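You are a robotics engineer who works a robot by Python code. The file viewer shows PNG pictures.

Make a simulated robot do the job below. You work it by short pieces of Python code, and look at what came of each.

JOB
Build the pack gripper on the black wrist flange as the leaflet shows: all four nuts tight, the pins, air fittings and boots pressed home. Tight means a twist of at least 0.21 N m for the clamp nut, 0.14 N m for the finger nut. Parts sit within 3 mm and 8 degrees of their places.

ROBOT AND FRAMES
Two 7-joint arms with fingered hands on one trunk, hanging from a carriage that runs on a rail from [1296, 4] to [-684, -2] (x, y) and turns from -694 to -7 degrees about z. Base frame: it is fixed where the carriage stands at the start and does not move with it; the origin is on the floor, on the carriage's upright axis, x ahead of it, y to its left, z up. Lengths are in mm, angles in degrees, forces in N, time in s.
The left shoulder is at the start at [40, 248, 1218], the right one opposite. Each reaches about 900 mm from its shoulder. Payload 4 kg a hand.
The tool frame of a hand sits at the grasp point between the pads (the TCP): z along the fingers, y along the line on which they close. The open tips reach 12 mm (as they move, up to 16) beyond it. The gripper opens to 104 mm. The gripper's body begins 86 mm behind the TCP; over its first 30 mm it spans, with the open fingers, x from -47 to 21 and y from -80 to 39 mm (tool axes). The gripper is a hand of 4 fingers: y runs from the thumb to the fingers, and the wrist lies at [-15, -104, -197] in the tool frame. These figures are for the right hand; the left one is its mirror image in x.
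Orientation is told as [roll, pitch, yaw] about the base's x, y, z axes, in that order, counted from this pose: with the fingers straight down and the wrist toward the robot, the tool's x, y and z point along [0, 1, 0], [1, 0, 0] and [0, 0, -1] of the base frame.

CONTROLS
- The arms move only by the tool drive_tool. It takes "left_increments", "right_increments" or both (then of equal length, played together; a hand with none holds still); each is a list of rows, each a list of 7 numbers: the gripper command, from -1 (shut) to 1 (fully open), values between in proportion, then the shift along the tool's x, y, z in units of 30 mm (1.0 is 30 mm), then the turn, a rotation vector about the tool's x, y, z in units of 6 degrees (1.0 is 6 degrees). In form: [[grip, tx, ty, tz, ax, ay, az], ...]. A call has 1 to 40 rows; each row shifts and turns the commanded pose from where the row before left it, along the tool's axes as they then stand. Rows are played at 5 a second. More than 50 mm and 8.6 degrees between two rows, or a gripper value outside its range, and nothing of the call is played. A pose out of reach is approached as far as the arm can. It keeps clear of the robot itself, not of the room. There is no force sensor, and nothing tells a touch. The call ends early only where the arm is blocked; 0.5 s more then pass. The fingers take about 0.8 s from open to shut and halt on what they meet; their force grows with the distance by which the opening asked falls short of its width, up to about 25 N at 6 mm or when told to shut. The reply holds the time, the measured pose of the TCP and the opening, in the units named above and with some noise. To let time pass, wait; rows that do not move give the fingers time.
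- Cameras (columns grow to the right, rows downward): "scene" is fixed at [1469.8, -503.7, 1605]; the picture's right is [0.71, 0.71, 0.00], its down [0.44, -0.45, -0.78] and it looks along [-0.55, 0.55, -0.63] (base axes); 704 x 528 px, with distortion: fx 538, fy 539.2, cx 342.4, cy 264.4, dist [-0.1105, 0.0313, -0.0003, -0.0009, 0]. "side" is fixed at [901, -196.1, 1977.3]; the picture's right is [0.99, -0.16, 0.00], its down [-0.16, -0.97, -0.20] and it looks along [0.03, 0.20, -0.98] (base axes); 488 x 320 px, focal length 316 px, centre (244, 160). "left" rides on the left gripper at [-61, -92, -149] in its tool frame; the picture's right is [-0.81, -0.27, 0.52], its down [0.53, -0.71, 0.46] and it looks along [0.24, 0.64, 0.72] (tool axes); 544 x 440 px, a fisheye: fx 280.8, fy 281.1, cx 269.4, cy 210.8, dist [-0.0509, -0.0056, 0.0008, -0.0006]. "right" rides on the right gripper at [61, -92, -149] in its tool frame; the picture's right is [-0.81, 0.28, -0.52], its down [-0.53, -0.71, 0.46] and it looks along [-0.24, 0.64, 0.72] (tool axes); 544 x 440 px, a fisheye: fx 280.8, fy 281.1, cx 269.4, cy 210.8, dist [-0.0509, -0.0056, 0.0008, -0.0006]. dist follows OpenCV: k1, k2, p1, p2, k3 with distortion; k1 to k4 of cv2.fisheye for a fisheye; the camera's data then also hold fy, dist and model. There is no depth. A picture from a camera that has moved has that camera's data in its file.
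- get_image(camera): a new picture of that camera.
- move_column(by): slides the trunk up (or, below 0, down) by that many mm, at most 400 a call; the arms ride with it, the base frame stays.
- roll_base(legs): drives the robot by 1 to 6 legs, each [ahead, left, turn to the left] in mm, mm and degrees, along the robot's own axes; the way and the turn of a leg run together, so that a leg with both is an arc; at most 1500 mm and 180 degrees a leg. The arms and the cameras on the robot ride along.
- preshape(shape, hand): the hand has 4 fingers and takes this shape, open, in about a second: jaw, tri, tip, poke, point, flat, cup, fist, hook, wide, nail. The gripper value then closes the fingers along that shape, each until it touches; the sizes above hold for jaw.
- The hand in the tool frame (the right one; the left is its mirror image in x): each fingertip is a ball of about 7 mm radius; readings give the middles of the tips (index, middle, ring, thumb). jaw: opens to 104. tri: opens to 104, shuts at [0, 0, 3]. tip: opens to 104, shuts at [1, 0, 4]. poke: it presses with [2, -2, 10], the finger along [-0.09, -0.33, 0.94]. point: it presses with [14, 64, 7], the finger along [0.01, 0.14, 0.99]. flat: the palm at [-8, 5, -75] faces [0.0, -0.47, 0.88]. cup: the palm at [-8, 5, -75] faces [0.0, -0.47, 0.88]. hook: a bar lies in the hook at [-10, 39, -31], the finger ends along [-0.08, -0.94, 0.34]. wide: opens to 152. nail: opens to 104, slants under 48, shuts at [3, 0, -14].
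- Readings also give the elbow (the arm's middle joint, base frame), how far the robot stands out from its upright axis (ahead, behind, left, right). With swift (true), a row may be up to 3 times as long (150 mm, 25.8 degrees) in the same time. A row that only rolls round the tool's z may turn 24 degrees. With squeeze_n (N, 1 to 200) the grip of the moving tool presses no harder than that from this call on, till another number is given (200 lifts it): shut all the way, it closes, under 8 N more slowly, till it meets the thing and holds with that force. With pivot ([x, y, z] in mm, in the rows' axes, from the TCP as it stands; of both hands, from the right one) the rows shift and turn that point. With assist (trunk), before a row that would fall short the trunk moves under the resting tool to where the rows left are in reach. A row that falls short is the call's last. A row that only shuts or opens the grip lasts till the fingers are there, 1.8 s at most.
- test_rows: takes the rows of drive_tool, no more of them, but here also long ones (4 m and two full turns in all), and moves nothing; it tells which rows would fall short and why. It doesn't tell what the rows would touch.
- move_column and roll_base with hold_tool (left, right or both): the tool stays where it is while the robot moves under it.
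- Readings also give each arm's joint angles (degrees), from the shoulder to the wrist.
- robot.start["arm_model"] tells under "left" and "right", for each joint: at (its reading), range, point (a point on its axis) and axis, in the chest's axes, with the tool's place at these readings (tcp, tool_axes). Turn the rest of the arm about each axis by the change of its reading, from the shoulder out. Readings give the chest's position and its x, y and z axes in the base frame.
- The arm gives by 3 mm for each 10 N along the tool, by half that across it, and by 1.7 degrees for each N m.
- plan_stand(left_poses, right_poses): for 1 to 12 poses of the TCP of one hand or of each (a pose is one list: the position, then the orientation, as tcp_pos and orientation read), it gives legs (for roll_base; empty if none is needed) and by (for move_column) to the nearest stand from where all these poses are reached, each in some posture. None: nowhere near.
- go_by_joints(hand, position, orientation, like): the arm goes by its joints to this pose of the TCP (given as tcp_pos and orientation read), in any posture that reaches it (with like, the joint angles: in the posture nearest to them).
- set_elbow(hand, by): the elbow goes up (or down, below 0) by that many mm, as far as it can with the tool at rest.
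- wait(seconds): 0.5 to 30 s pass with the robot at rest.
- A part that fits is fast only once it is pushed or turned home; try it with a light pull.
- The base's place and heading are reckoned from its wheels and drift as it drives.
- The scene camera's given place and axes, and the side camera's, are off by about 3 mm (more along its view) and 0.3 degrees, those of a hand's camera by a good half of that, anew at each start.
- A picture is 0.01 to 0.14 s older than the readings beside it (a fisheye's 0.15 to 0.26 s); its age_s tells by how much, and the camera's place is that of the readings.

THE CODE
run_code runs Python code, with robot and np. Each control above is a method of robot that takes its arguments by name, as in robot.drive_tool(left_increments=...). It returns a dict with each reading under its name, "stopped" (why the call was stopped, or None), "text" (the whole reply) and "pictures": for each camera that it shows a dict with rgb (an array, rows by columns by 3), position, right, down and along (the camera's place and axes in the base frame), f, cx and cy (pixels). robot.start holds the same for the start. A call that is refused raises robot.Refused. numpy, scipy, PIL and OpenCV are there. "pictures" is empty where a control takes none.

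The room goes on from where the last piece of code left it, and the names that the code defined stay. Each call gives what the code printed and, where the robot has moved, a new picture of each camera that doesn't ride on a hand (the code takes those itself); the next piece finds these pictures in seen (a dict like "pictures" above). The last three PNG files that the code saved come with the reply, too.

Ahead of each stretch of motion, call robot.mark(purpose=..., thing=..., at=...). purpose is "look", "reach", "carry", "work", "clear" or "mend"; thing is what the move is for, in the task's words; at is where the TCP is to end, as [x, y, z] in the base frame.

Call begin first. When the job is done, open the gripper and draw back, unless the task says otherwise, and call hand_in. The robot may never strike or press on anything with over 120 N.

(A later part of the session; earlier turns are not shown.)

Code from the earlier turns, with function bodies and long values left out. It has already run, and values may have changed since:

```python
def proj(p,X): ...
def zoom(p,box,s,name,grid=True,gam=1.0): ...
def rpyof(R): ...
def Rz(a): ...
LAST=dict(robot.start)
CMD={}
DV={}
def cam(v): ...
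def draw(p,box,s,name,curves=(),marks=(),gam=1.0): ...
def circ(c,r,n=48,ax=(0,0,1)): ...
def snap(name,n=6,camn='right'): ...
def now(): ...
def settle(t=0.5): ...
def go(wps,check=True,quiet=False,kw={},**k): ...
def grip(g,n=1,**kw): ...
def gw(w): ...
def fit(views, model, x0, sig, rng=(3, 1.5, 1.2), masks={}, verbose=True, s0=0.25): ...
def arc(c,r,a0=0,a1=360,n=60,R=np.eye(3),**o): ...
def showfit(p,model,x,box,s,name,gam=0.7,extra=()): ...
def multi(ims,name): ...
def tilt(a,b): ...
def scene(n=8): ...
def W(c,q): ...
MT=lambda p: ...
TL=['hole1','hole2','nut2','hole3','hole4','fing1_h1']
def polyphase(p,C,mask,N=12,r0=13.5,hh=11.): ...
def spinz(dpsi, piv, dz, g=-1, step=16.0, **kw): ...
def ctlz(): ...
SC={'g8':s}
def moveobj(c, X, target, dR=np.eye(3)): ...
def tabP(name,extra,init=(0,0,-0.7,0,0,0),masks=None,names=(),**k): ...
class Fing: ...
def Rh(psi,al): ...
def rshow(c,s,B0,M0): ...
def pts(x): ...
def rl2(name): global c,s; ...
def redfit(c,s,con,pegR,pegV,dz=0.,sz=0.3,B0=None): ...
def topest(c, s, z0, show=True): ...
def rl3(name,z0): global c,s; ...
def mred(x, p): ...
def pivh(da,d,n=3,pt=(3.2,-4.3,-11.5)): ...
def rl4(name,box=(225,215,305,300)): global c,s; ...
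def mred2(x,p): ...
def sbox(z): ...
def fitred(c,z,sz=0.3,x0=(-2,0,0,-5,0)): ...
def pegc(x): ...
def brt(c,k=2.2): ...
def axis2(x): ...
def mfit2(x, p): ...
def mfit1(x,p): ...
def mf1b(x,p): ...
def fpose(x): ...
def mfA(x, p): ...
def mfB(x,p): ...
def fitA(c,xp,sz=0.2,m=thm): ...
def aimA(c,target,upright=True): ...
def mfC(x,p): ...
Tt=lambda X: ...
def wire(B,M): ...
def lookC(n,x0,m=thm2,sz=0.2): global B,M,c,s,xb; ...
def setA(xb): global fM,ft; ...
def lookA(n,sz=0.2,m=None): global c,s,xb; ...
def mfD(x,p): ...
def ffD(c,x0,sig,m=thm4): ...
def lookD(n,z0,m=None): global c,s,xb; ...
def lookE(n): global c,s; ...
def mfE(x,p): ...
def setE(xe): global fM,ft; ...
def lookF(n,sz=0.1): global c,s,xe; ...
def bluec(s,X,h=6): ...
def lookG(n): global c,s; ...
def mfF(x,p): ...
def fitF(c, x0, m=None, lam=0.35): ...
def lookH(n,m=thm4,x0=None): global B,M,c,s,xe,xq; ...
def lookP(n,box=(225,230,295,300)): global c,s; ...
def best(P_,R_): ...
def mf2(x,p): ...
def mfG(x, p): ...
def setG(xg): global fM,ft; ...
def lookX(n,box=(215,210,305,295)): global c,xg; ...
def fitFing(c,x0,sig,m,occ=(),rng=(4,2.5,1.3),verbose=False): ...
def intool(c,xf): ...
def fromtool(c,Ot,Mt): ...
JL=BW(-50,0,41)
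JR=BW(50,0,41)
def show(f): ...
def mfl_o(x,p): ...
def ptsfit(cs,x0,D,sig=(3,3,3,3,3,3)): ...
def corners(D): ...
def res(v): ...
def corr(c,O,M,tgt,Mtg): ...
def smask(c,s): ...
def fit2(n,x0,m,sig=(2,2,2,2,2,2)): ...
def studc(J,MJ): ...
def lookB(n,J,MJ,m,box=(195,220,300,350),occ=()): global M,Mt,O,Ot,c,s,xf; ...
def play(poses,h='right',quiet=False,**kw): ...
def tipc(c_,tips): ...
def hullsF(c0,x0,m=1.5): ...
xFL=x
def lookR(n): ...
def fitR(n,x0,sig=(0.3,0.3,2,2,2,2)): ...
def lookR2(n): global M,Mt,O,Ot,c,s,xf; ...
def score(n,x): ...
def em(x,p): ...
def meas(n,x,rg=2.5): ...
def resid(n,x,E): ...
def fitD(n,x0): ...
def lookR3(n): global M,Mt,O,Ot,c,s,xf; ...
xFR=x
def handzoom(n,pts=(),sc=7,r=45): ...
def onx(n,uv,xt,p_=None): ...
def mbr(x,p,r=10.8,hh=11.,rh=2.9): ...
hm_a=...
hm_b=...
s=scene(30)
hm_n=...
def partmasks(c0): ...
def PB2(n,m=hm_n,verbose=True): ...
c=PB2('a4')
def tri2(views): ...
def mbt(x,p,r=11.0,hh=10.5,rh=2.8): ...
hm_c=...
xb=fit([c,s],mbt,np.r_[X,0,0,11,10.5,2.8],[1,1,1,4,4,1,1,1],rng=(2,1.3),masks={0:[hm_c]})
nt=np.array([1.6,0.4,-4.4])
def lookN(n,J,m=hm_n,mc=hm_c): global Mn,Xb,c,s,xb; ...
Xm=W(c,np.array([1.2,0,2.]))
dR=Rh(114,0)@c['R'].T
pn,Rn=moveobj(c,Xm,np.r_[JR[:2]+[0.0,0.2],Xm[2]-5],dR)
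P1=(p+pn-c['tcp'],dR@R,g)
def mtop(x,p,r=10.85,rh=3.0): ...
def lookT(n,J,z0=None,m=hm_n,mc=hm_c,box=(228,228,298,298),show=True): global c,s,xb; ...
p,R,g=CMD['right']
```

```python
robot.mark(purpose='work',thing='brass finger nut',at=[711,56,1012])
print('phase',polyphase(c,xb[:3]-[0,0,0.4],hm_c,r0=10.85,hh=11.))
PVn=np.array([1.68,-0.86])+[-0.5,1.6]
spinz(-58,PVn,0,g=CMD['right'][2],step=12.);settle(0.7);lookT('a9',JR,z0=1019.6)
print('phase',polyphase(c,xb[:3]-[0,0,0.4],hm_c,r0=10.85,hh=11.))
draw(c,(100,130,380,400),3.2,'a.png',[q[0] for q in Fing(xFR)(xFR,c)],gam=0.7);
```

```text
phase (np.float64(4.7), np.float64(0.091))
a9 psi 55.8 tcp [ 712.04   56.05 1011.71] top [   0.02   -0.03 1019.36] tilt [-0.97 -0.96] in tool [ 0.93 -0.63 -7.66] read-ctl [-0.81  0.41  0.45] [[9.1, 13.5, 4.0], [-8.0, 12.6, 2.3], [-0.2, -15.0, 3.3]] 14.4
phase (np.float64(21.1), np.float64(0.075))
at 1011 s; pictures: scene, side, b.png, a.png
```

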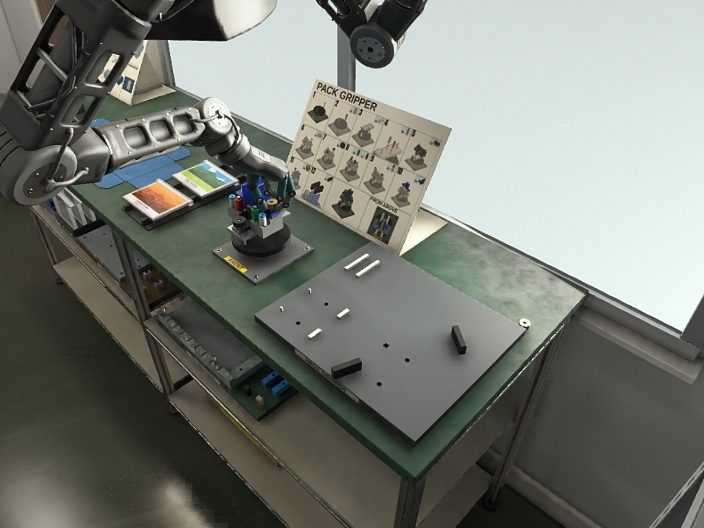

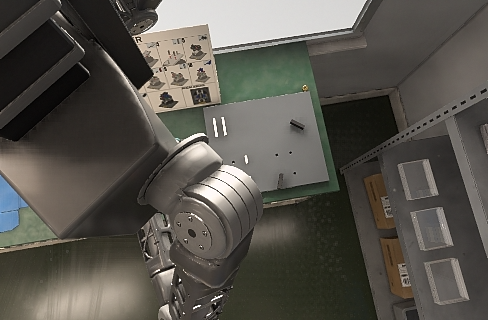

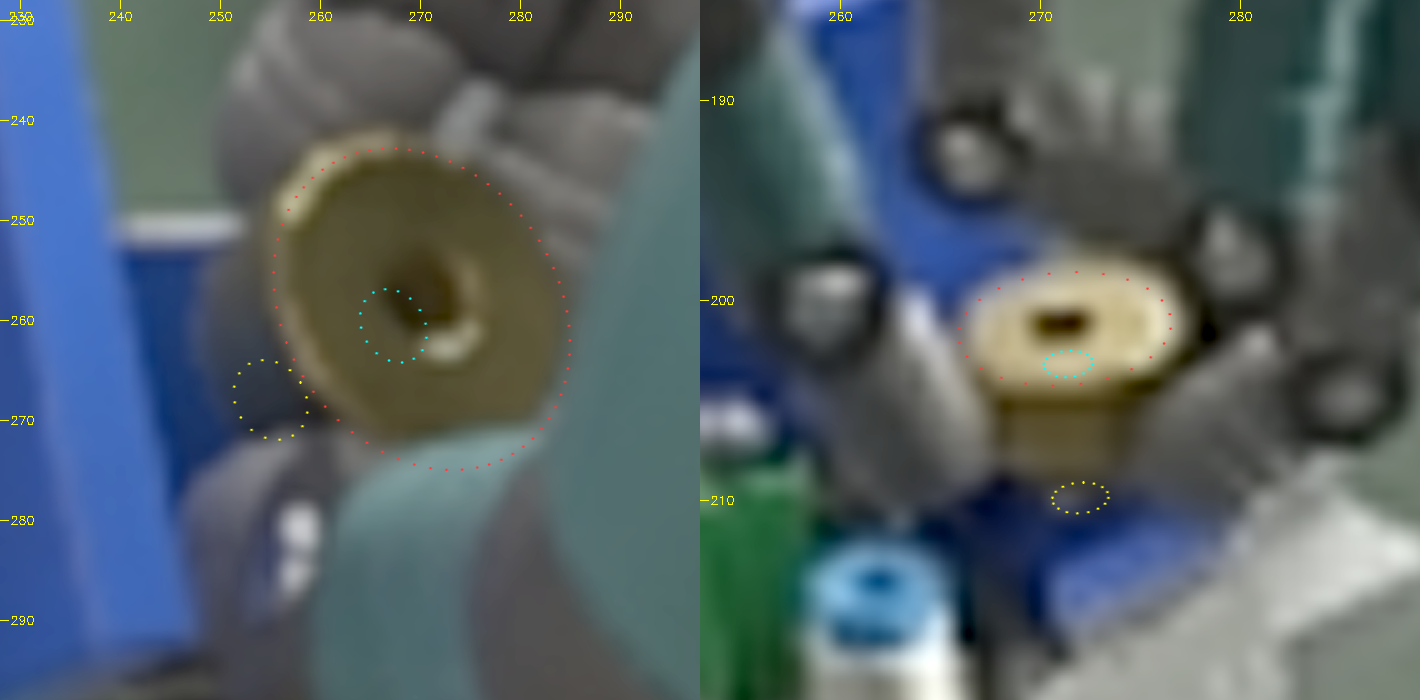

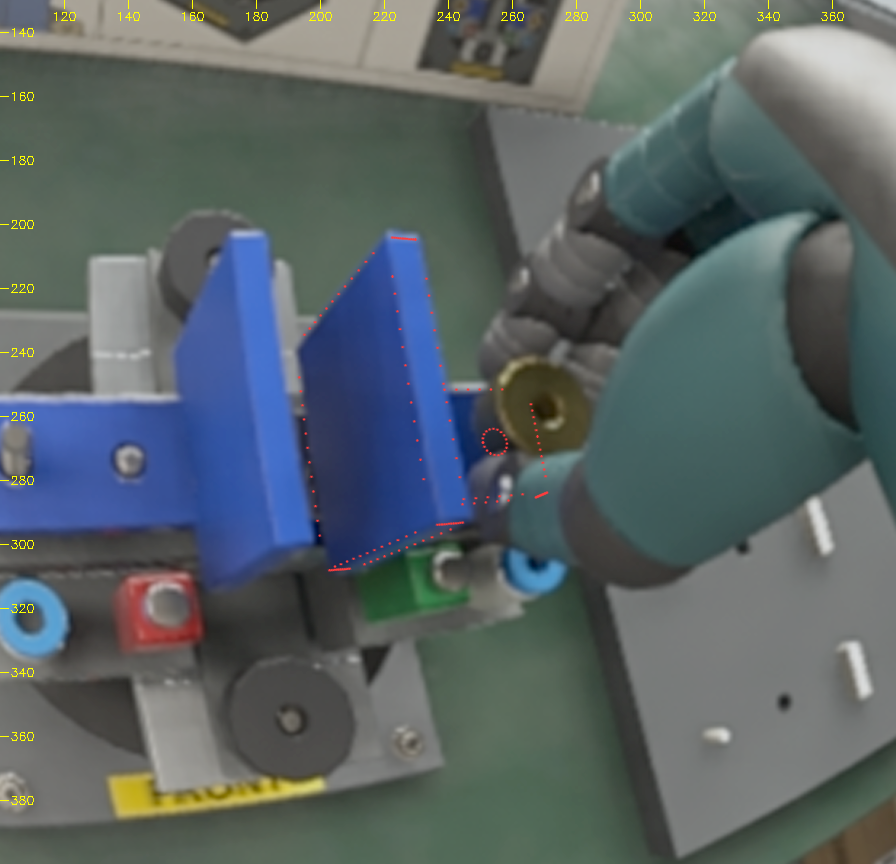

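```python
p,R,g=CMD['right']
play([(p+[0,0,1.6],R,g),(p+[0,0,3.2],R,g)],quiet=True);settle(0.7);lookT('a10',JR,z0=1020)
```

```text
a10 psi 55.9 tcp [ 712.21   56.59 1013.8 ] top [   0.02   -0.02 1019.36] tilt [ 0.07 -0.95] in tool [ 0.77 -1.18 -5.56] read-ctl [-0.38  1.57 -0.57] [[8.6, 15.0, 4.5], [-8.8, 13.1, 2.3], [-0.2, -15.0, 3.3]] 15.6
at 1013 s; pictures: scene, side, b.png
```

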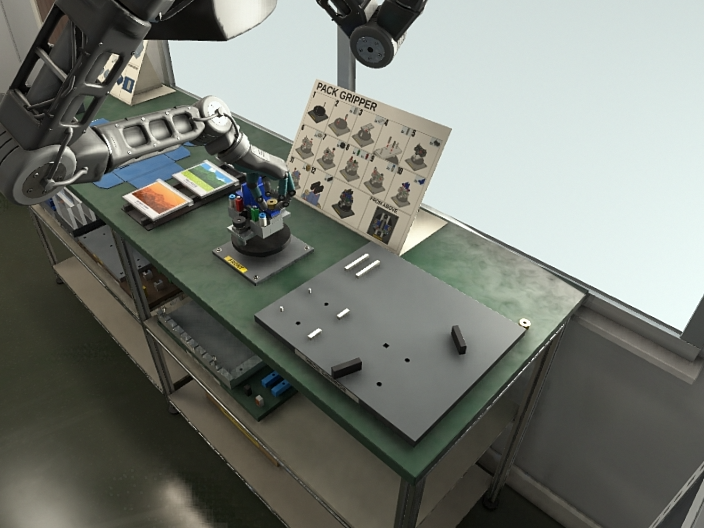

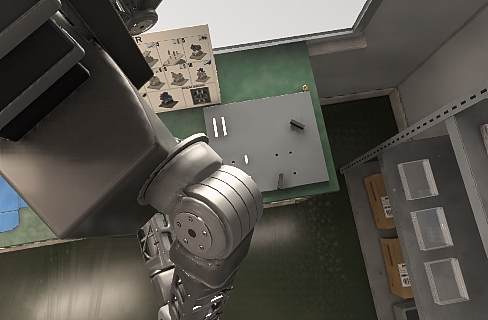

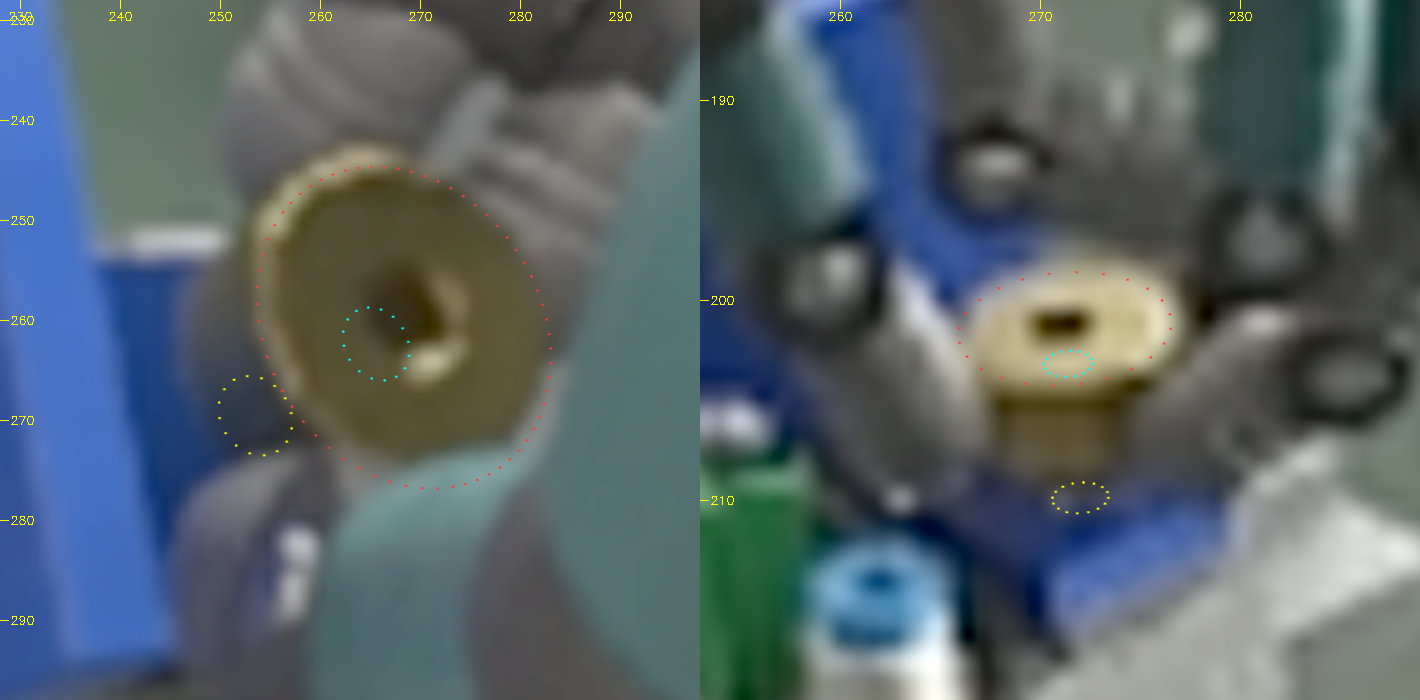

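```python
p,R,g=CMD['right']
robot.mark(purpose='clear',thing='brass finger nut',at=[716,56,1040])
B2=np.array([1210.4,265.3,872.5]);Rv=Rh(15,0);T=B2-Rv@np.array([0,-1.0,-1.5]);print(T,best(T,Rv)[[0,1,2,3,4,5,6,10]].round(0))
play([(p,R,gw(22)),(p+[0,0,3],R,gw(25)),(p+[0.5,0,12],R,gw(25)),(p+[3,0,26],R,gw(27))],quiet=True,squeeze_n=200)
robot.mark(purpose='reach',thing='second brass finger nut',at=[round(v) for v in T])
g=gw(30)
go([(p+[45,8,45],Rh(50,0),g),(np.array([1000,165,1020.]),Rh(28,0),g),(T+[-30,-14,68],Rv,g),(T+[0,0,25],Rv,g)],v=40,w=6);settle(0.8);snap('a11',8);s=scene(16)
c=tabP('a11',MT,masks=[hm_a],names=TL)
xb=fit([c],mbr,np.r_[B2,0,0,11,10.5,2.9],[3,3,0.1,0.01,0.01,0.5,0.5,0.5],rng=(5,3,2,1.3),masks={0:[hm_a]})
print('nut in tool',c['R'].T@(xb[:3]-c['tcp']),LAST['right_fingertips'])
showfit(c,mbr,xb,(190,205,320,335),6.5,'b.png',gam=0.7,extra=[q[0] for q in MT(c)]);
```

```text
[1211.37  265.56  871.  ] [ 43.   3. -92.  33.  12. -44.  99.  26.]
t 1018.7 tcp [1212.54  266.39  898.54] rpy [-0.03 -0.25 14.84] err [1.17 0.83 2.54] [ 0.03 -0.25 -0.16] w 28.6 q [25.2, 0.4, -39.5, 46.6, -21.5, -49.6, 73.4] Lelb [714.3, 365.9, 1283.3] chest z 1540.5
  tips [[8.4, 21.5, 3.7], [-9.6, 22.0, 3.9], [-25.3, -6.9, -55.7], [0.0, -23.2, 3.2]]
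a11 dv [-0.   -0.16 -0.65 -0.   -0.01 -0.03] sd [2.   0.63 1.9 ] edges 14 0.12 pts {} tcp [1212.46  266.13  897.51] rpy [-0.03 -0.27 14.81]
fit [1209.62  262.36  872.5    -0.     -0.     11.25   10.03    2.8 ] sd [0.14 0.17 0.1  0.01 0.01 0.12 0.37 0.2 ] n [15, 12, 6, 11] med|r| [0.17, 0.39, 0.13, 0.2]
nut in tool [-2.91 -3.84 25.  ] [[8.4, 21.5, 3.7], [-9.6, 22.0, 3.9], [-25.3, -6.9, -55.7], [0.0, -23.2, 3.2]]
at 1019 s; pictures: scene, side, b.png
```

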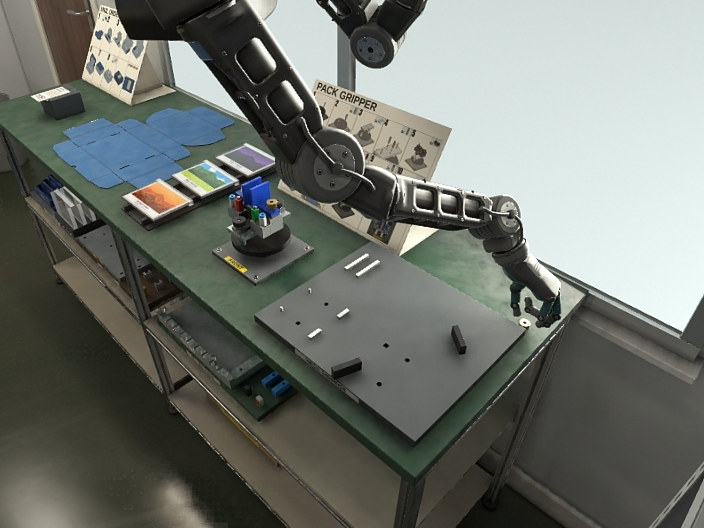

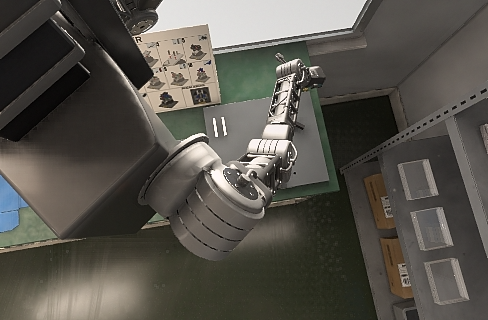

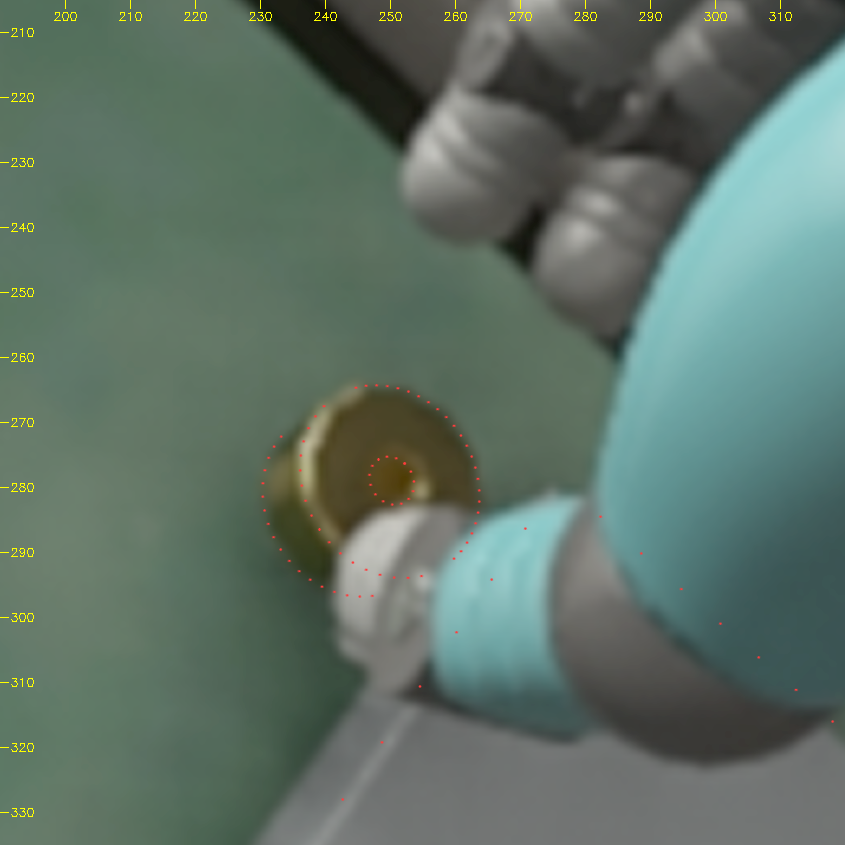

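```python
p,R,g=CMD['right']
Xn=W(c,np.array([-2.3,-4.7,23.2]));dR=Rz(-6);Rn=dR@c['R'];pn=Xn-Rn@np.array([0.3,-1.0,0.5])
pt=p+pn-c['tcp'];print(pt-p,Xn)
go([(np.r_[pt[:2],p[2]-9],dR@R,gw(28)),(pt,dR@R,gw(27))],v=8,w=4,quiet=True);settle(0.7);snap('a12',8);s=scene(20)
c=tabP('a12',MT,masks=[hm_a],names=TL,init=DV['a11'])
xb=fit([c],mbr,np.r_[Xn[:2],873.5,0,0,11.2,10.2,2.9],[2,2,0.1,0.01,0.01,0.5,0.5,0.5],rng=(3,2,1.3),masks={0:[hm_a]})
print('nut in tool',c['R'].T@(xb[:3]-c['tcp']),'read-ctl',now()[0]-ctlz(),LAST['right_fingertips'],now()[0])
us=proj(s,xb[:3])[0].astype(int)
multi([showfit(c,mbr,xb,(225,215,305,305),8,'b.png',gam=0.6),draw(s,(us[0]-25,us[1]-25,us[0]+25,us[1]+20),16,'b.png',[q[0] for q in mbr(xb,s)],marks=[W(c,np.array(q,float)) for q in LAST['right_fingertips']],gam=0.9)],'b.png');
```

```text
[ -2.81  -3.55 -22.72] [1208.62  262.72  874.29]
a12 dv [ 0.   -0.48 -0.52 -0.   -0.01 -0.03] sd [2.   0.78 1.85] edges 10 0.05 pts {} tcp [1210.55  262.03  874.03] rpy [ 0.07 -0.22  9.13]
fit [1209.85  262.23  873.5    -0.     -0.     11.27    9.63    2.85] sd [0.17 0.12 0.1  0.01 0.01 0.13 0.29 0.14] n [4, 11, 11, 14] med|r| [0.3, 0.16, 0.19, 0.15]
nut in tool [ 0.31 -0.66  0.53] read-ctl [1.01 0.05 1.25] [[8.1, 20.2, 4.1], [-9.6, 21.2, 4.0], [-25.3, -6.9, -55.7], [-1.2, -22.9, 3.2]] [1210.55  262.51  874.55]
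at 1022 s; pictures: scene, side, b.png
```

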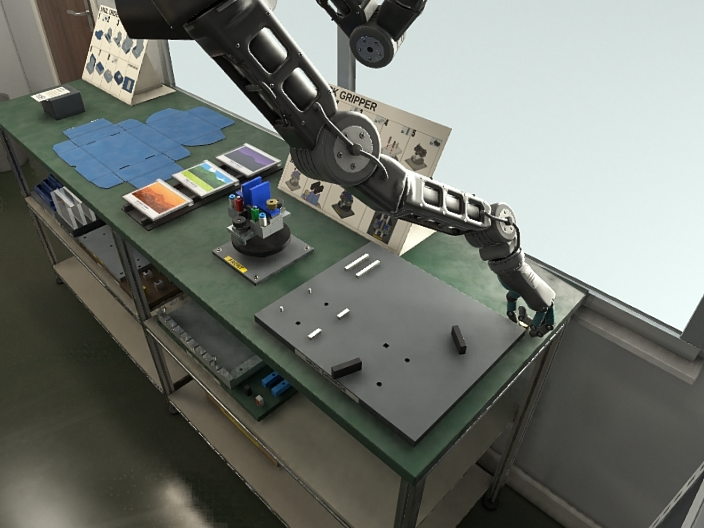

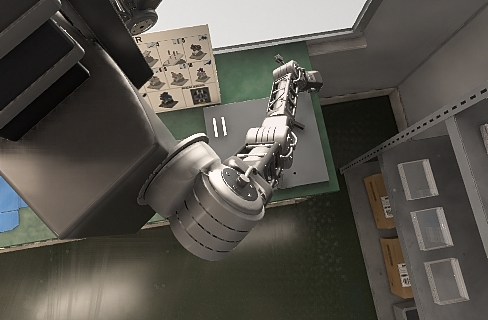

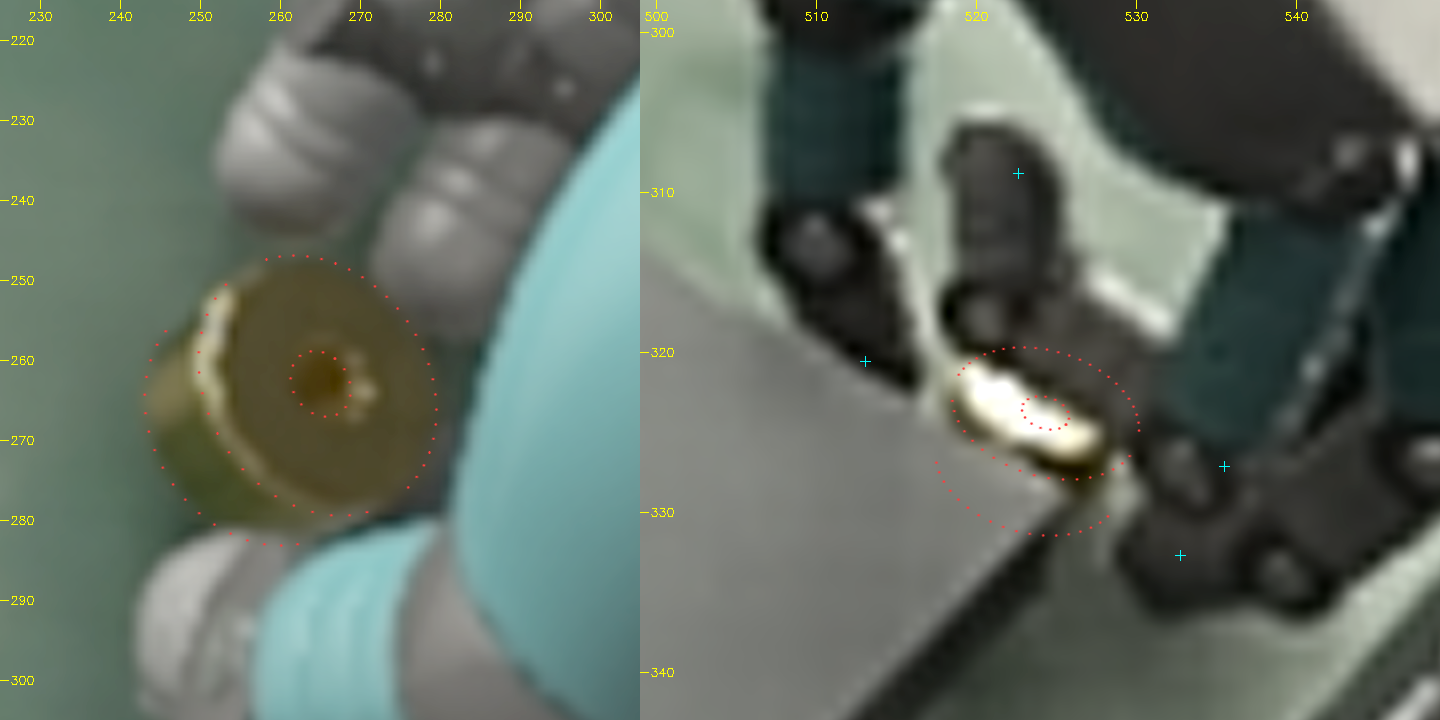

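```python
p,R,g=CMD['right'];pt=p+R@np.array([0.2,0.0,1.2])
play([(pt,R,gw(27))],quiet=True);settle(0.5);print('read-ctl',now()[0]-ctlz(),now()[0],LAST['right_fingertips'])
grip(gw(14),1,squeeze_n=6);settle(0.6);print(LAST['right_fingertips'],LAST['right_grip_width'])
snap('a13',8)
robot.mark(purpose='carry',thing='second brass finger nut',at=[611,55,1030])
p,R,g=CMD['right']
play([(p+[0,0.3,z],R,g) for z in (3,8,16,26)],quiet=True);settle(0.6);snap('a14',8);c=cam('a14')
xb=fit([c],mbr,np.r_[W(c,np.array([1.4,0.4,-4.])),0,0,10.85,11,3.0],[3,3,0.1,3,3,0.01,0.01,0.01],rng=(3,2,1.3),masks={0:[hm_b]})
print('nut in tool',c['R'].T@(xb[:3]-c['tcp']),LAST['right_fingertips'],LAST['right_grip_width'])
multi([showfit(c,mbr,xb,(225,215,305,305),8,'b.png',gam=0.6),zoom(cam('a13'),(225,215,305,305),8,'b.png',gam=0.6)],'b.png');
```

```text
read-ctl [ 1.37 -0.16  0.91] [1210.91  262.8   873.01] [[8.1, 20.2, 4.1], [-9.6, 21.2, 4.0], [-25.3, -6.9, -55.7], [-1.2, -22.9, 3.2]]
[[9.0, 13.9, 4.7], [-7.9, 13.9, 3.3], [-24.6, -5.6, -63.1], [0.1, -17.2, 3.0]] 16.1
fit [1207.76  265.03  902.67   -4.27   -2.12   10.85   11.      3.  ] sd [0.16 0.12 0.1  1.24 1.61 0.01 0.01 0.01] n [3, 10, 13, 11] med|r| [0.03, 0.29, 0.48, 0.07]
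nut in tool [ 2.17 -1.03 -3.99] [[9.1, 13.0, 4.0], [-8.9, 13.0, 3.2], [-24.7, -5.7, -62.9], [0.2, -17.1, 3.2]] 15.5
at 1026 s; pictures: scene, side, b.png
```

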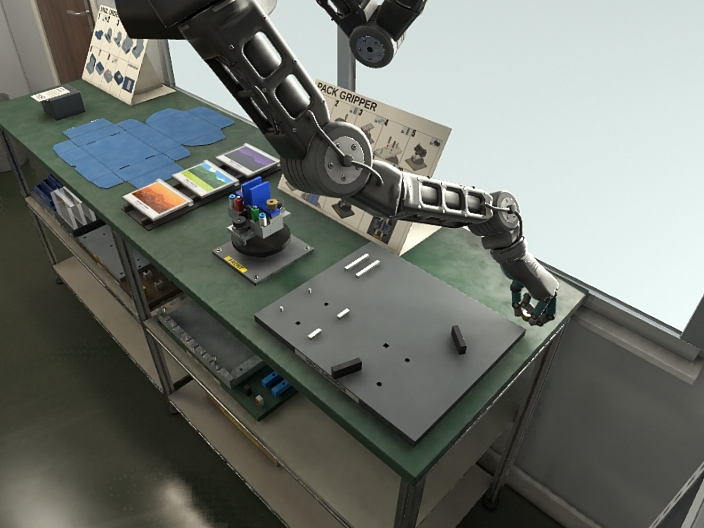

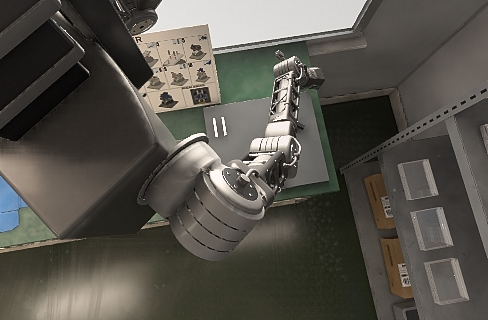

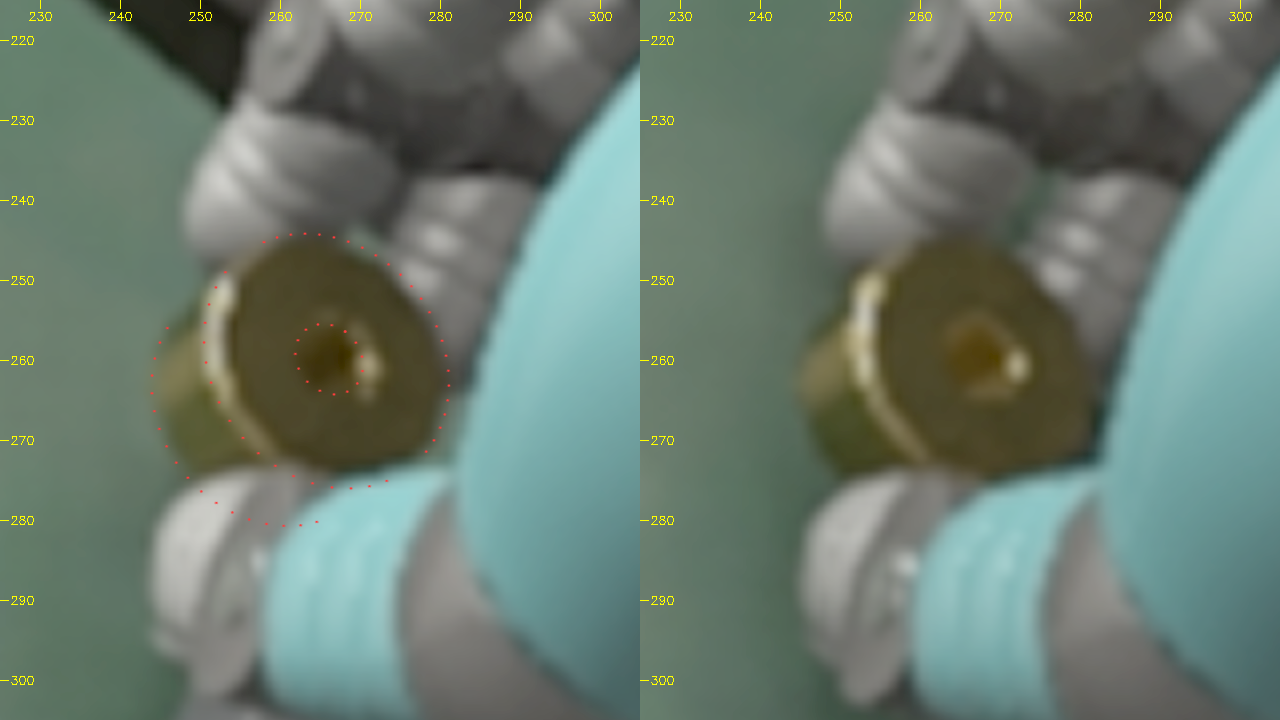

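```python
p,R,g=CMD['right'];nt=np.array([1.4,0.0,-2.4])
Rt=Rh(122,0);T=JL+[0,0,23.6+7+12]-Rt@nt;print(T)
go([(np.array([1165,240,945.]),Rh(18,0),g),(np.array([980,150,1020.]),Rh(62,0),g),(np.array([790,75,1085.]),Rh(108,0),g),(np.array([650,57,1082.]),Rt,g),(T+[3,0,35],Rt,g),(T,Rt,g)],v=32,w=7);settle(0.9)
snap('a15',8);s=scene(30);SC['a15']=s;c=PB2('a15');us=proj(s,T)[0].astype(int)
ex=[(circ(JL+[0,0,23.6],2.5,16),(0,255,255)),(circ(JL+[0,0,7.3],2.9,16),(255,255,0))]
multi([draw(c,(160,160,350,350),4,'b.png',ex+[q[0] for q in Fing(xFL)(xFL,c)],gam=0.7),draw(s,(us[0]-25,us[1]-25,us[0]+25,us[1]+25),15,'b.png',[q[0] for q in mbr(np.r_[W(c,nt),0,0],s)]+ex,gam=0.7)],'b.png')
zoom(c,(235,230,295,290),12,'a.png',gam=0.6);
```

```text
[ 612.06   55.65 1031.61]
t 1031.7 tcp [ 613.01   57.03 1031.14] rpy [  0.05   0.   122.07] err [ 0.95  1.37 -0.47] [-0.03  0.05  0.07] w 15.5 q [-1.2, 26.8, -98.6, 120.0, -14.0, -57.4, 15.1] Lelb [713.6, 368.9, 1287.0] chest z 1539.3
  tips [[8.7, 15.7, 3.1], [-8.9, 13.0, 3.2], [-25.4, -4.9, -62.8], [0.2, -17.1, 3.2]]
a15 dv [-2.08  0.34 -1.17  0.02  0.08 -0.03] sd [0.18 0.16 0.33] edges 246 0.18 pts {} tcp [ 610.88   57.36 1030.17] rpy [  0.13  -0.07 122.03]
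at 1033 s; pictures: scene, side, b.png, a.png
```

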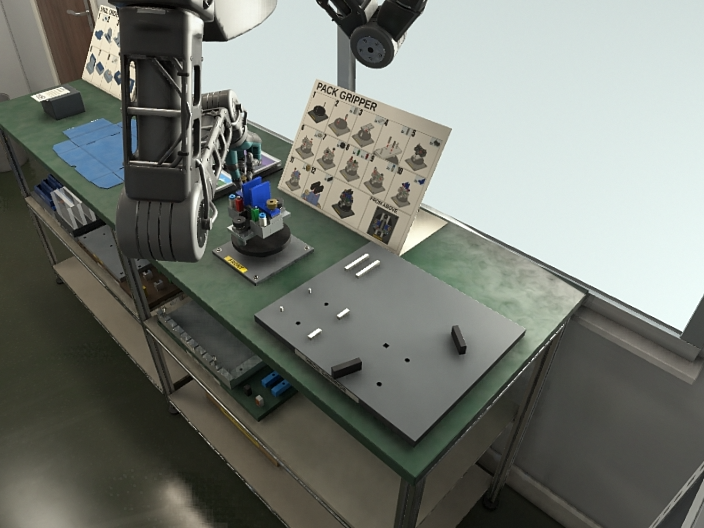

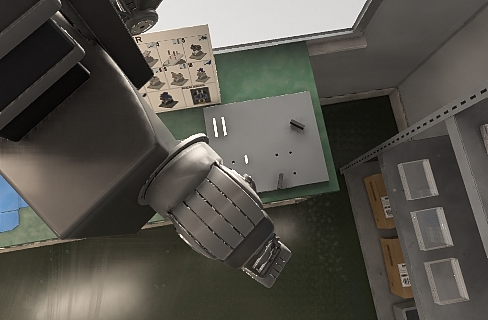

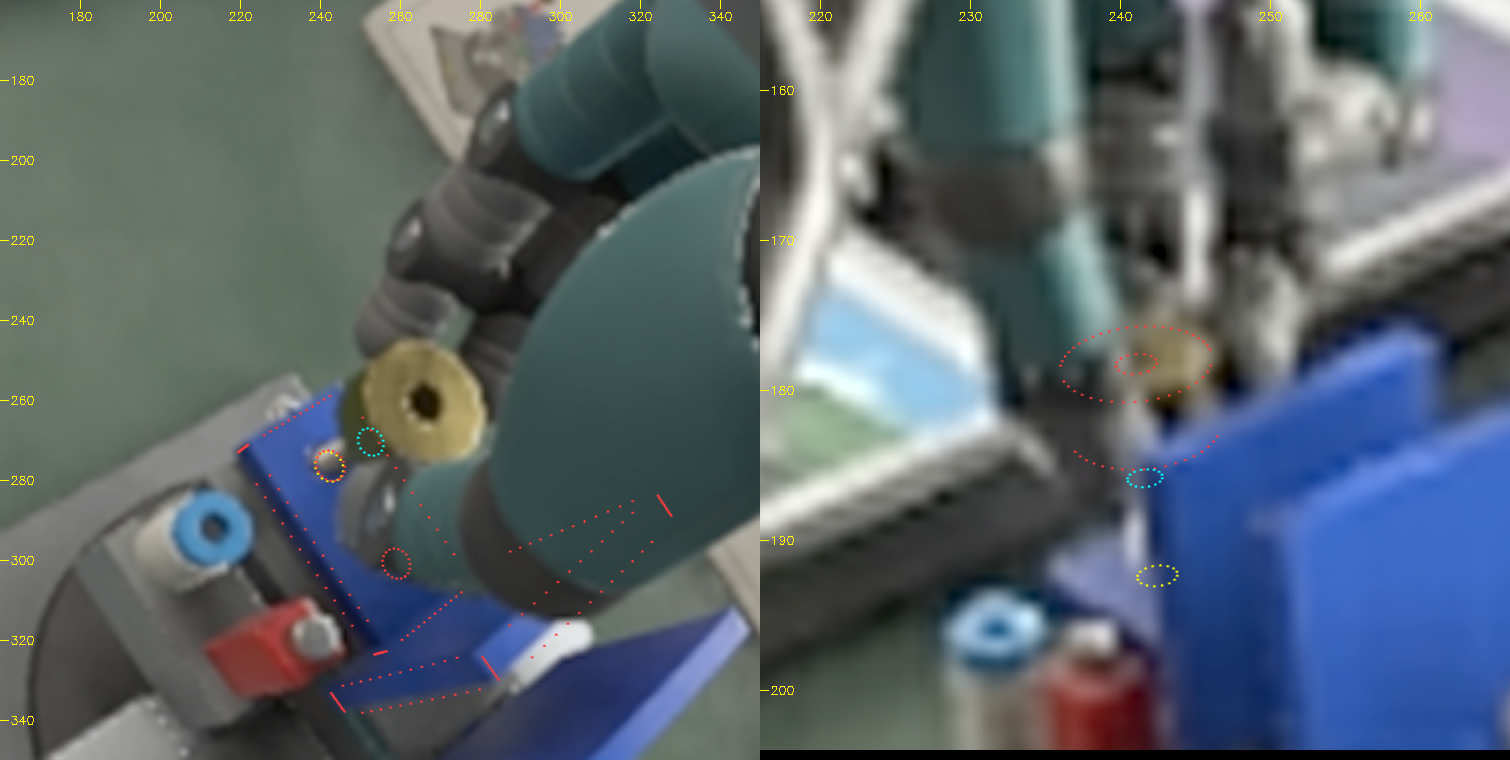

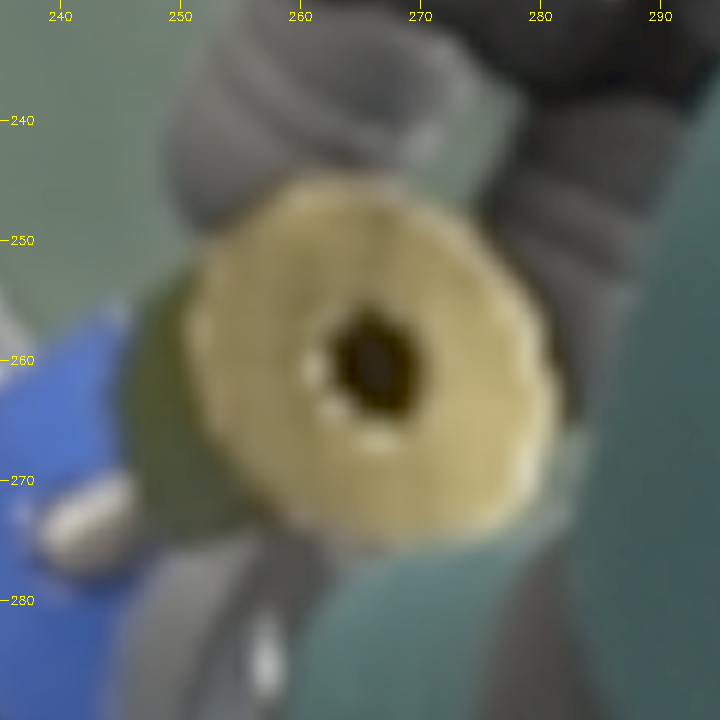

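```python
def mr(x,p): return mtop(x,p,r=x[5])
hm_c2=[(256,274),(262,275),(268,278),(282,272),(286,250),(330,145),(544,170),(544,440),(440,440),(300,318),(270,308),(243,297),(243,277)]
for n,m in (('a4',hm_c),('a5',hm_c),('a15',hm_c2)):
    c_=cam(n);x=fit([c_],mr,np.r_[W(c_,np.array([1.5,0,-4.8])),0,0,10.85],[3,3,0.01,3,3,1],rng=(4,2,1.3,1.3),masks={0:[m]},verbose=False)
    print(n,x[3:],c_['R'].T@(x[:3]-c_['tcp']),np.linalg.norm(x[:3]-c_['position']))
for dz in (-4.8,-3.5,-2.2):
    x=fit([c],mbt,np.r_[W(c,np.array([1.5,0,dz])),0,0,10.85,11.05,3.0],[3,3,0.01,4,4,0.2,0.01,0.2],rng=(3,2,1.3),masks={0:[hm_c2]},verbose=False)
    print(dz,x[:3]-JL,x[3:],c['R'].T@(x[:3]-c['tcp']),proj(s,x[:3])[0])
def golden(s_,C):
    u=proj(s_,C)[0].astype(int);im=s_['rgb'].astype(float);y=(im[...,0]+im[...,1])/2-im[...,2]
    return u,np.round(y[u[1]-6:u[1]+5,u[0]-1:u[0]+9]).astype(int)
print(golden(s,x[:3]));c_=cam('a4');X4=W(c_,np.array([1.78,0.12,-4.88]));print(proj(SC['a4'],X4),golden(SC['a4'],X4))
```

```text
a4 [-0.22 -4.6  10.77] [ 1.69  0.52 -4.8 ] 179.98753184025887
a5 [-0.63  0.34 10.7 ] [ 1.35  0.62 -4.79] 180.16374857456606
a15 [ 1.65 -2.18 10.76] [ 1.96 -1.57 -4.8 ] 178.83938630250782
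-4.8 [-0.76 -0.22 43.56] [ 1.87 -2.31 10.73 11.05  3.04] [ 2.08 -1.85 -4.8 ] [240.32 177.64]
-3.5 [-0.75  0.75 42.26] [ 1.83 -2.2  10.82 11.05  3.06] [ 1.54 -1.04 -3.5 ] [240.75 178.01]
-2.2 [-0.73  1.73 40.96] [ 1.82 -2.08 10.91 11.05  3.09] [ 1.02 -0.22 -2.2 ] [241.19 178.39]
(array([241, 178]), array([[ -2,   1,   3,   4,   4,   6,   5,   4,   4,   5],
       [ -4,   2,   5,   6,   7,   6,   5,   4,   5,   5],
       [ -2,   5,  10,  10,  10,   8,   6,   5,   5,   5],
       [  0,  11,  17,  20,  16,  12,   7,   6,   5,   7],
       [  3,  16,  26,  30,  28,  22,  14,   7,   5,   7],
       [  5,  18,  30,  38,  38,  32,  20,  10,   5,   5],
       [  6,  18,  31,  40,  41,  36,  22,  10,   3,   2],
       [  8,  18,  30,  36,  38,  32,  19,   5,  -4,  -8],
       [  8,  16,  22,  26,  28,  23,   8,  -8, -22, -32],
       [  6,  10,  10,  10,   8,   2, -14, -33, -52, -64],
       [  3,   1,  -6, -14, -24, -33, -48, -66, -80, -89]]))
[[270.36 194.3 ]] (array([270, 194]), array([[ 0,  4,  4,  3,  4,  4,  4,  4,  4,  4],
       [ 0,  4,  4,  4,  4,  4,  4,  4,  5,  4],
       [ 0,  6,  8,  8,  6,  6,  6,  6,  6,  5],
       [ 4, 12, 17, 17, 15, 14, 10,  6,  6,  6],
       [ 8, 20, 28, 30, 30, 25, 18, 12,  8,  6],
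       [10, 24, 34, 40, 42, 38, 30, 19, 10,  6],
       [11, 24, 30, 42, 48, 50, 41, 27, 14,  8],
       [14, 23, 34, 44, 50, 54, 46, 30, 14,  7],
       [16, 24, 34, 40, 48, 51, 44, 27, 11,  6],
       [14, 20, 26, 34, 41, 44, 37, 22, 10,  5],
       [10, 14, 19, 26, 34, 37, 32, 18,  9,  6]]))
at 1033 s; pictures: none, as the robot has not moved
```

```python
nt=np.array([1.87,-1.54,-4.3]);Mn=tilt(1.2,-1.5)
Xb=W(c,nt)-12*Mn[:,2];print(Xb-JL)
p,R,g=CMD['right']
P1=corr(c,Xb,Mn,JL+[0,0,23.6+2.5],np.eye(3));print(P1[0]-p,rpyof(P1[1]))
go([P1],v=3,w=2,quiet=True,ease=False);settle(0.8);lookN('a16',JL,mc=hm_c2)
```

```text
[-0.44  0.41 31.07]
[ 0.64 -0.25 -5.03] [  1.91   0.22 122.  ]
a16 dv [-0.43  0.13 -0.4   0.03  0.14 -0.05] sd [0.15 0.14 0.31] edges 250 0.17 pts {} tcp [ 612.12   56.83 1025.78] rpy [  2.     0.2  122.07]
top [ 0.55  0.24 38.74] tilt [-0.91  0.98] bottom [ 0.34  0.04 26.24] in tool [ 1.63 -1.07 -4.31] read-ctl [-1.14 -0.11 -0.28] [[8.5, 12.8, 3.9], [-8.2, 12.1, 3.4], [0.3, -15.8, 2.1]] 14.8
at 1034 s; pictures: scene, side, b.png
```

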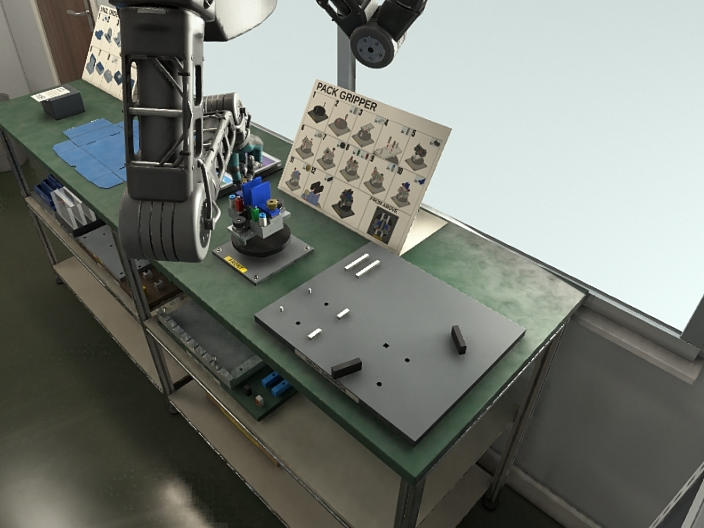

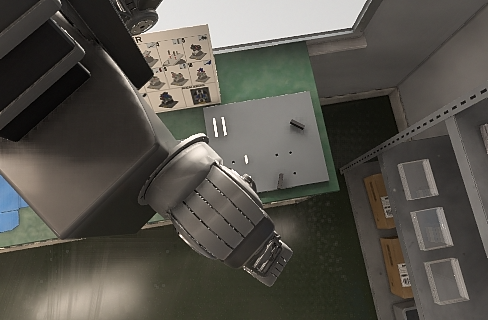

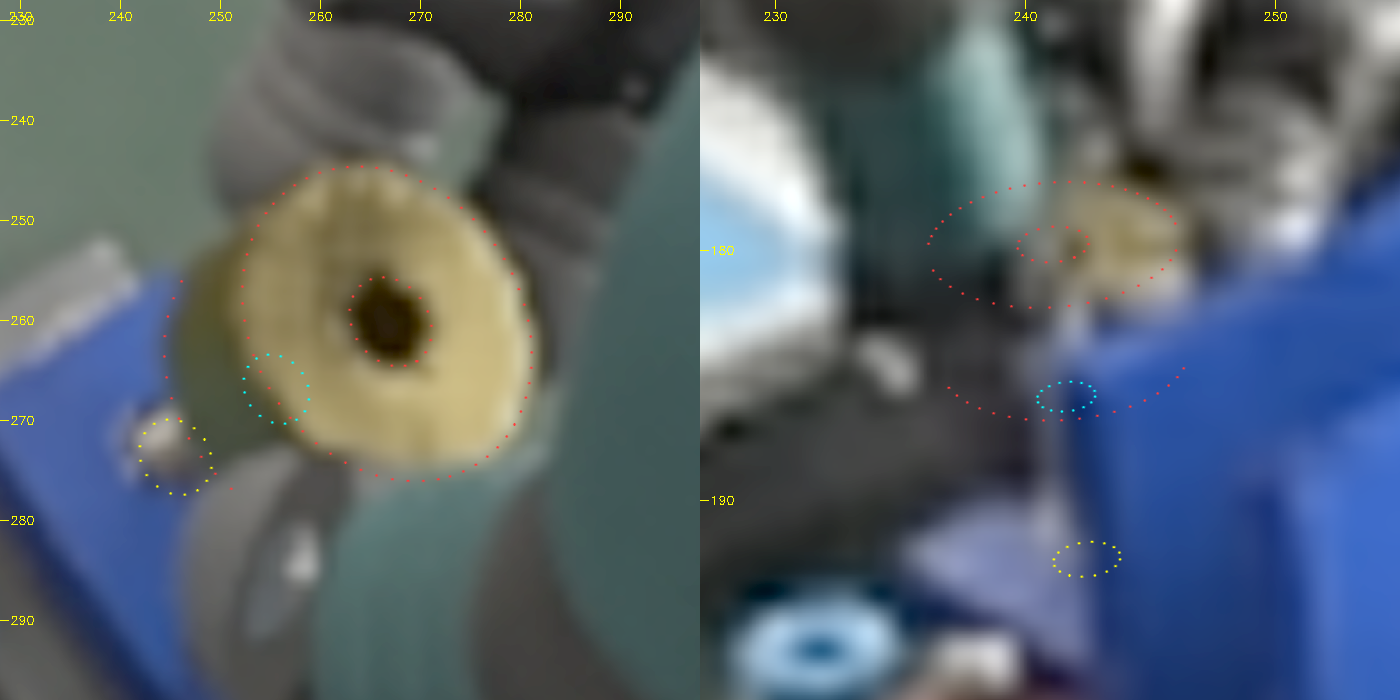

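```python
p,R,g=CMD['right']
play([(p+[-0.35,0.0,-z],R,g) for z in (2,4,6)],quiet=True);settle(0.6);lookN('a17',JL,mc=hm_c2)
```

```text
a17 dv [-1.52 -0.59  0.16  0.02  0.12 -0.01] sd [0.16 0.14 0.29] edges 247 0.17 pts {} tcp [ 611.42   57.5  1019.6 ] rpy [  2.     0.17 122.01]
top [-0.18  0.81 32.56] tilt [-1.7  -0.57] bottom [-0.06  0.44 20.07] in tool [ 1.71 -1.13 -4.31] read-ctl [-0.02  1.1  -1.04] [[8.5, 12.8, 3.9], [-8.2, 12.1, 3.4], [0.7, -16.4, 3.2]] 14.8
at 1036 s; pictures: scene, side, b.png
```

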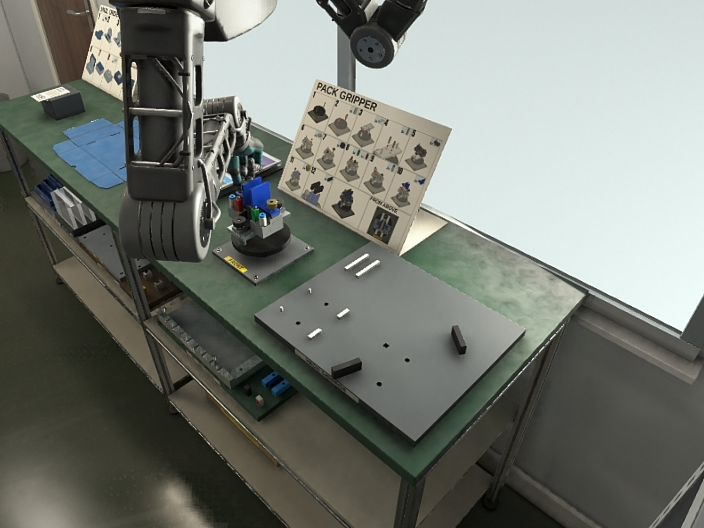

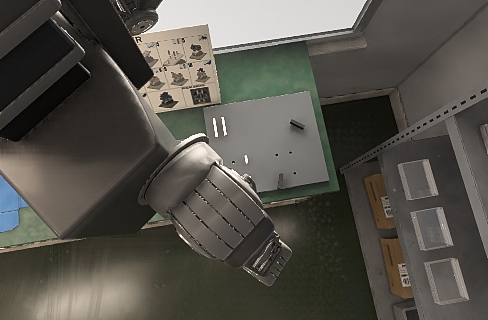

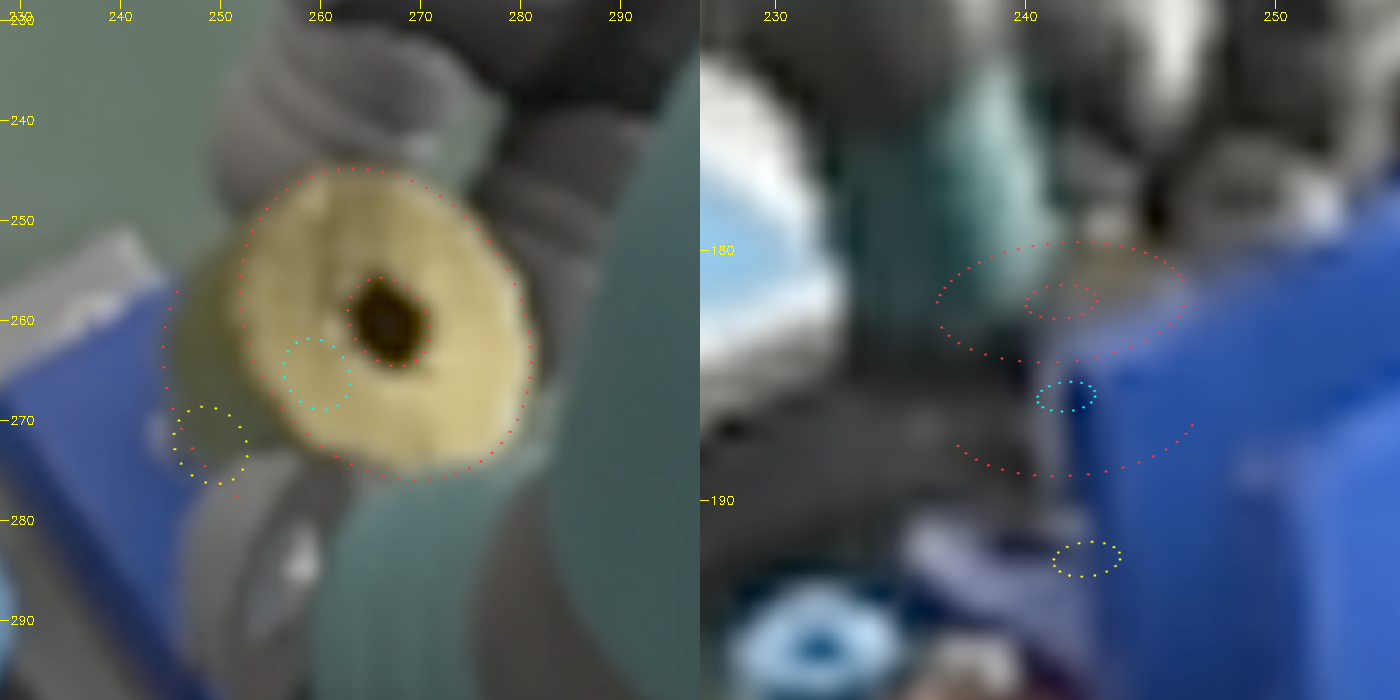

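```python
p,R,g=CMD['right'];nt=c['R'].T@(xb[:3]-c['tcp'])
Xm=W(c,np.array([1.5,-1.0,2.]));dR=Rh(122,0)@c['R'].T
pn,Rn=moveobj(c,Xm,np.r_[JL[:2]+[0.0,0.1],Xm[2]-6.2],dR);P1=(p+pn-c['tcp'],dR@R,g);print(P1[0]-p,Xm-JL)
go([P1],v=2.2,w=2,quiet=True,ease=False);settle(0.7);lookT('a18',JL,z0=1019.5,mc=hm_c2)
```

```text
[ 0.2  -0.85 -6.14] [-0.25  0.91 26.25]
a18 psi 122.0 tcp [ 611.8    56.61 1014.24] top [  -0.25   -0.   1020.31] tilt [0.83 0.75] in tool [ 1.92 -0.84 -6.07] read-ctl [0.21 2.   0.72] [[8.5, 12.8, 3.9], [-8.2, 12.1, 3.4], [0.4, -13.8, 2.4]] 13.1
at 1038 s; pictures: scene, side, b.png
```

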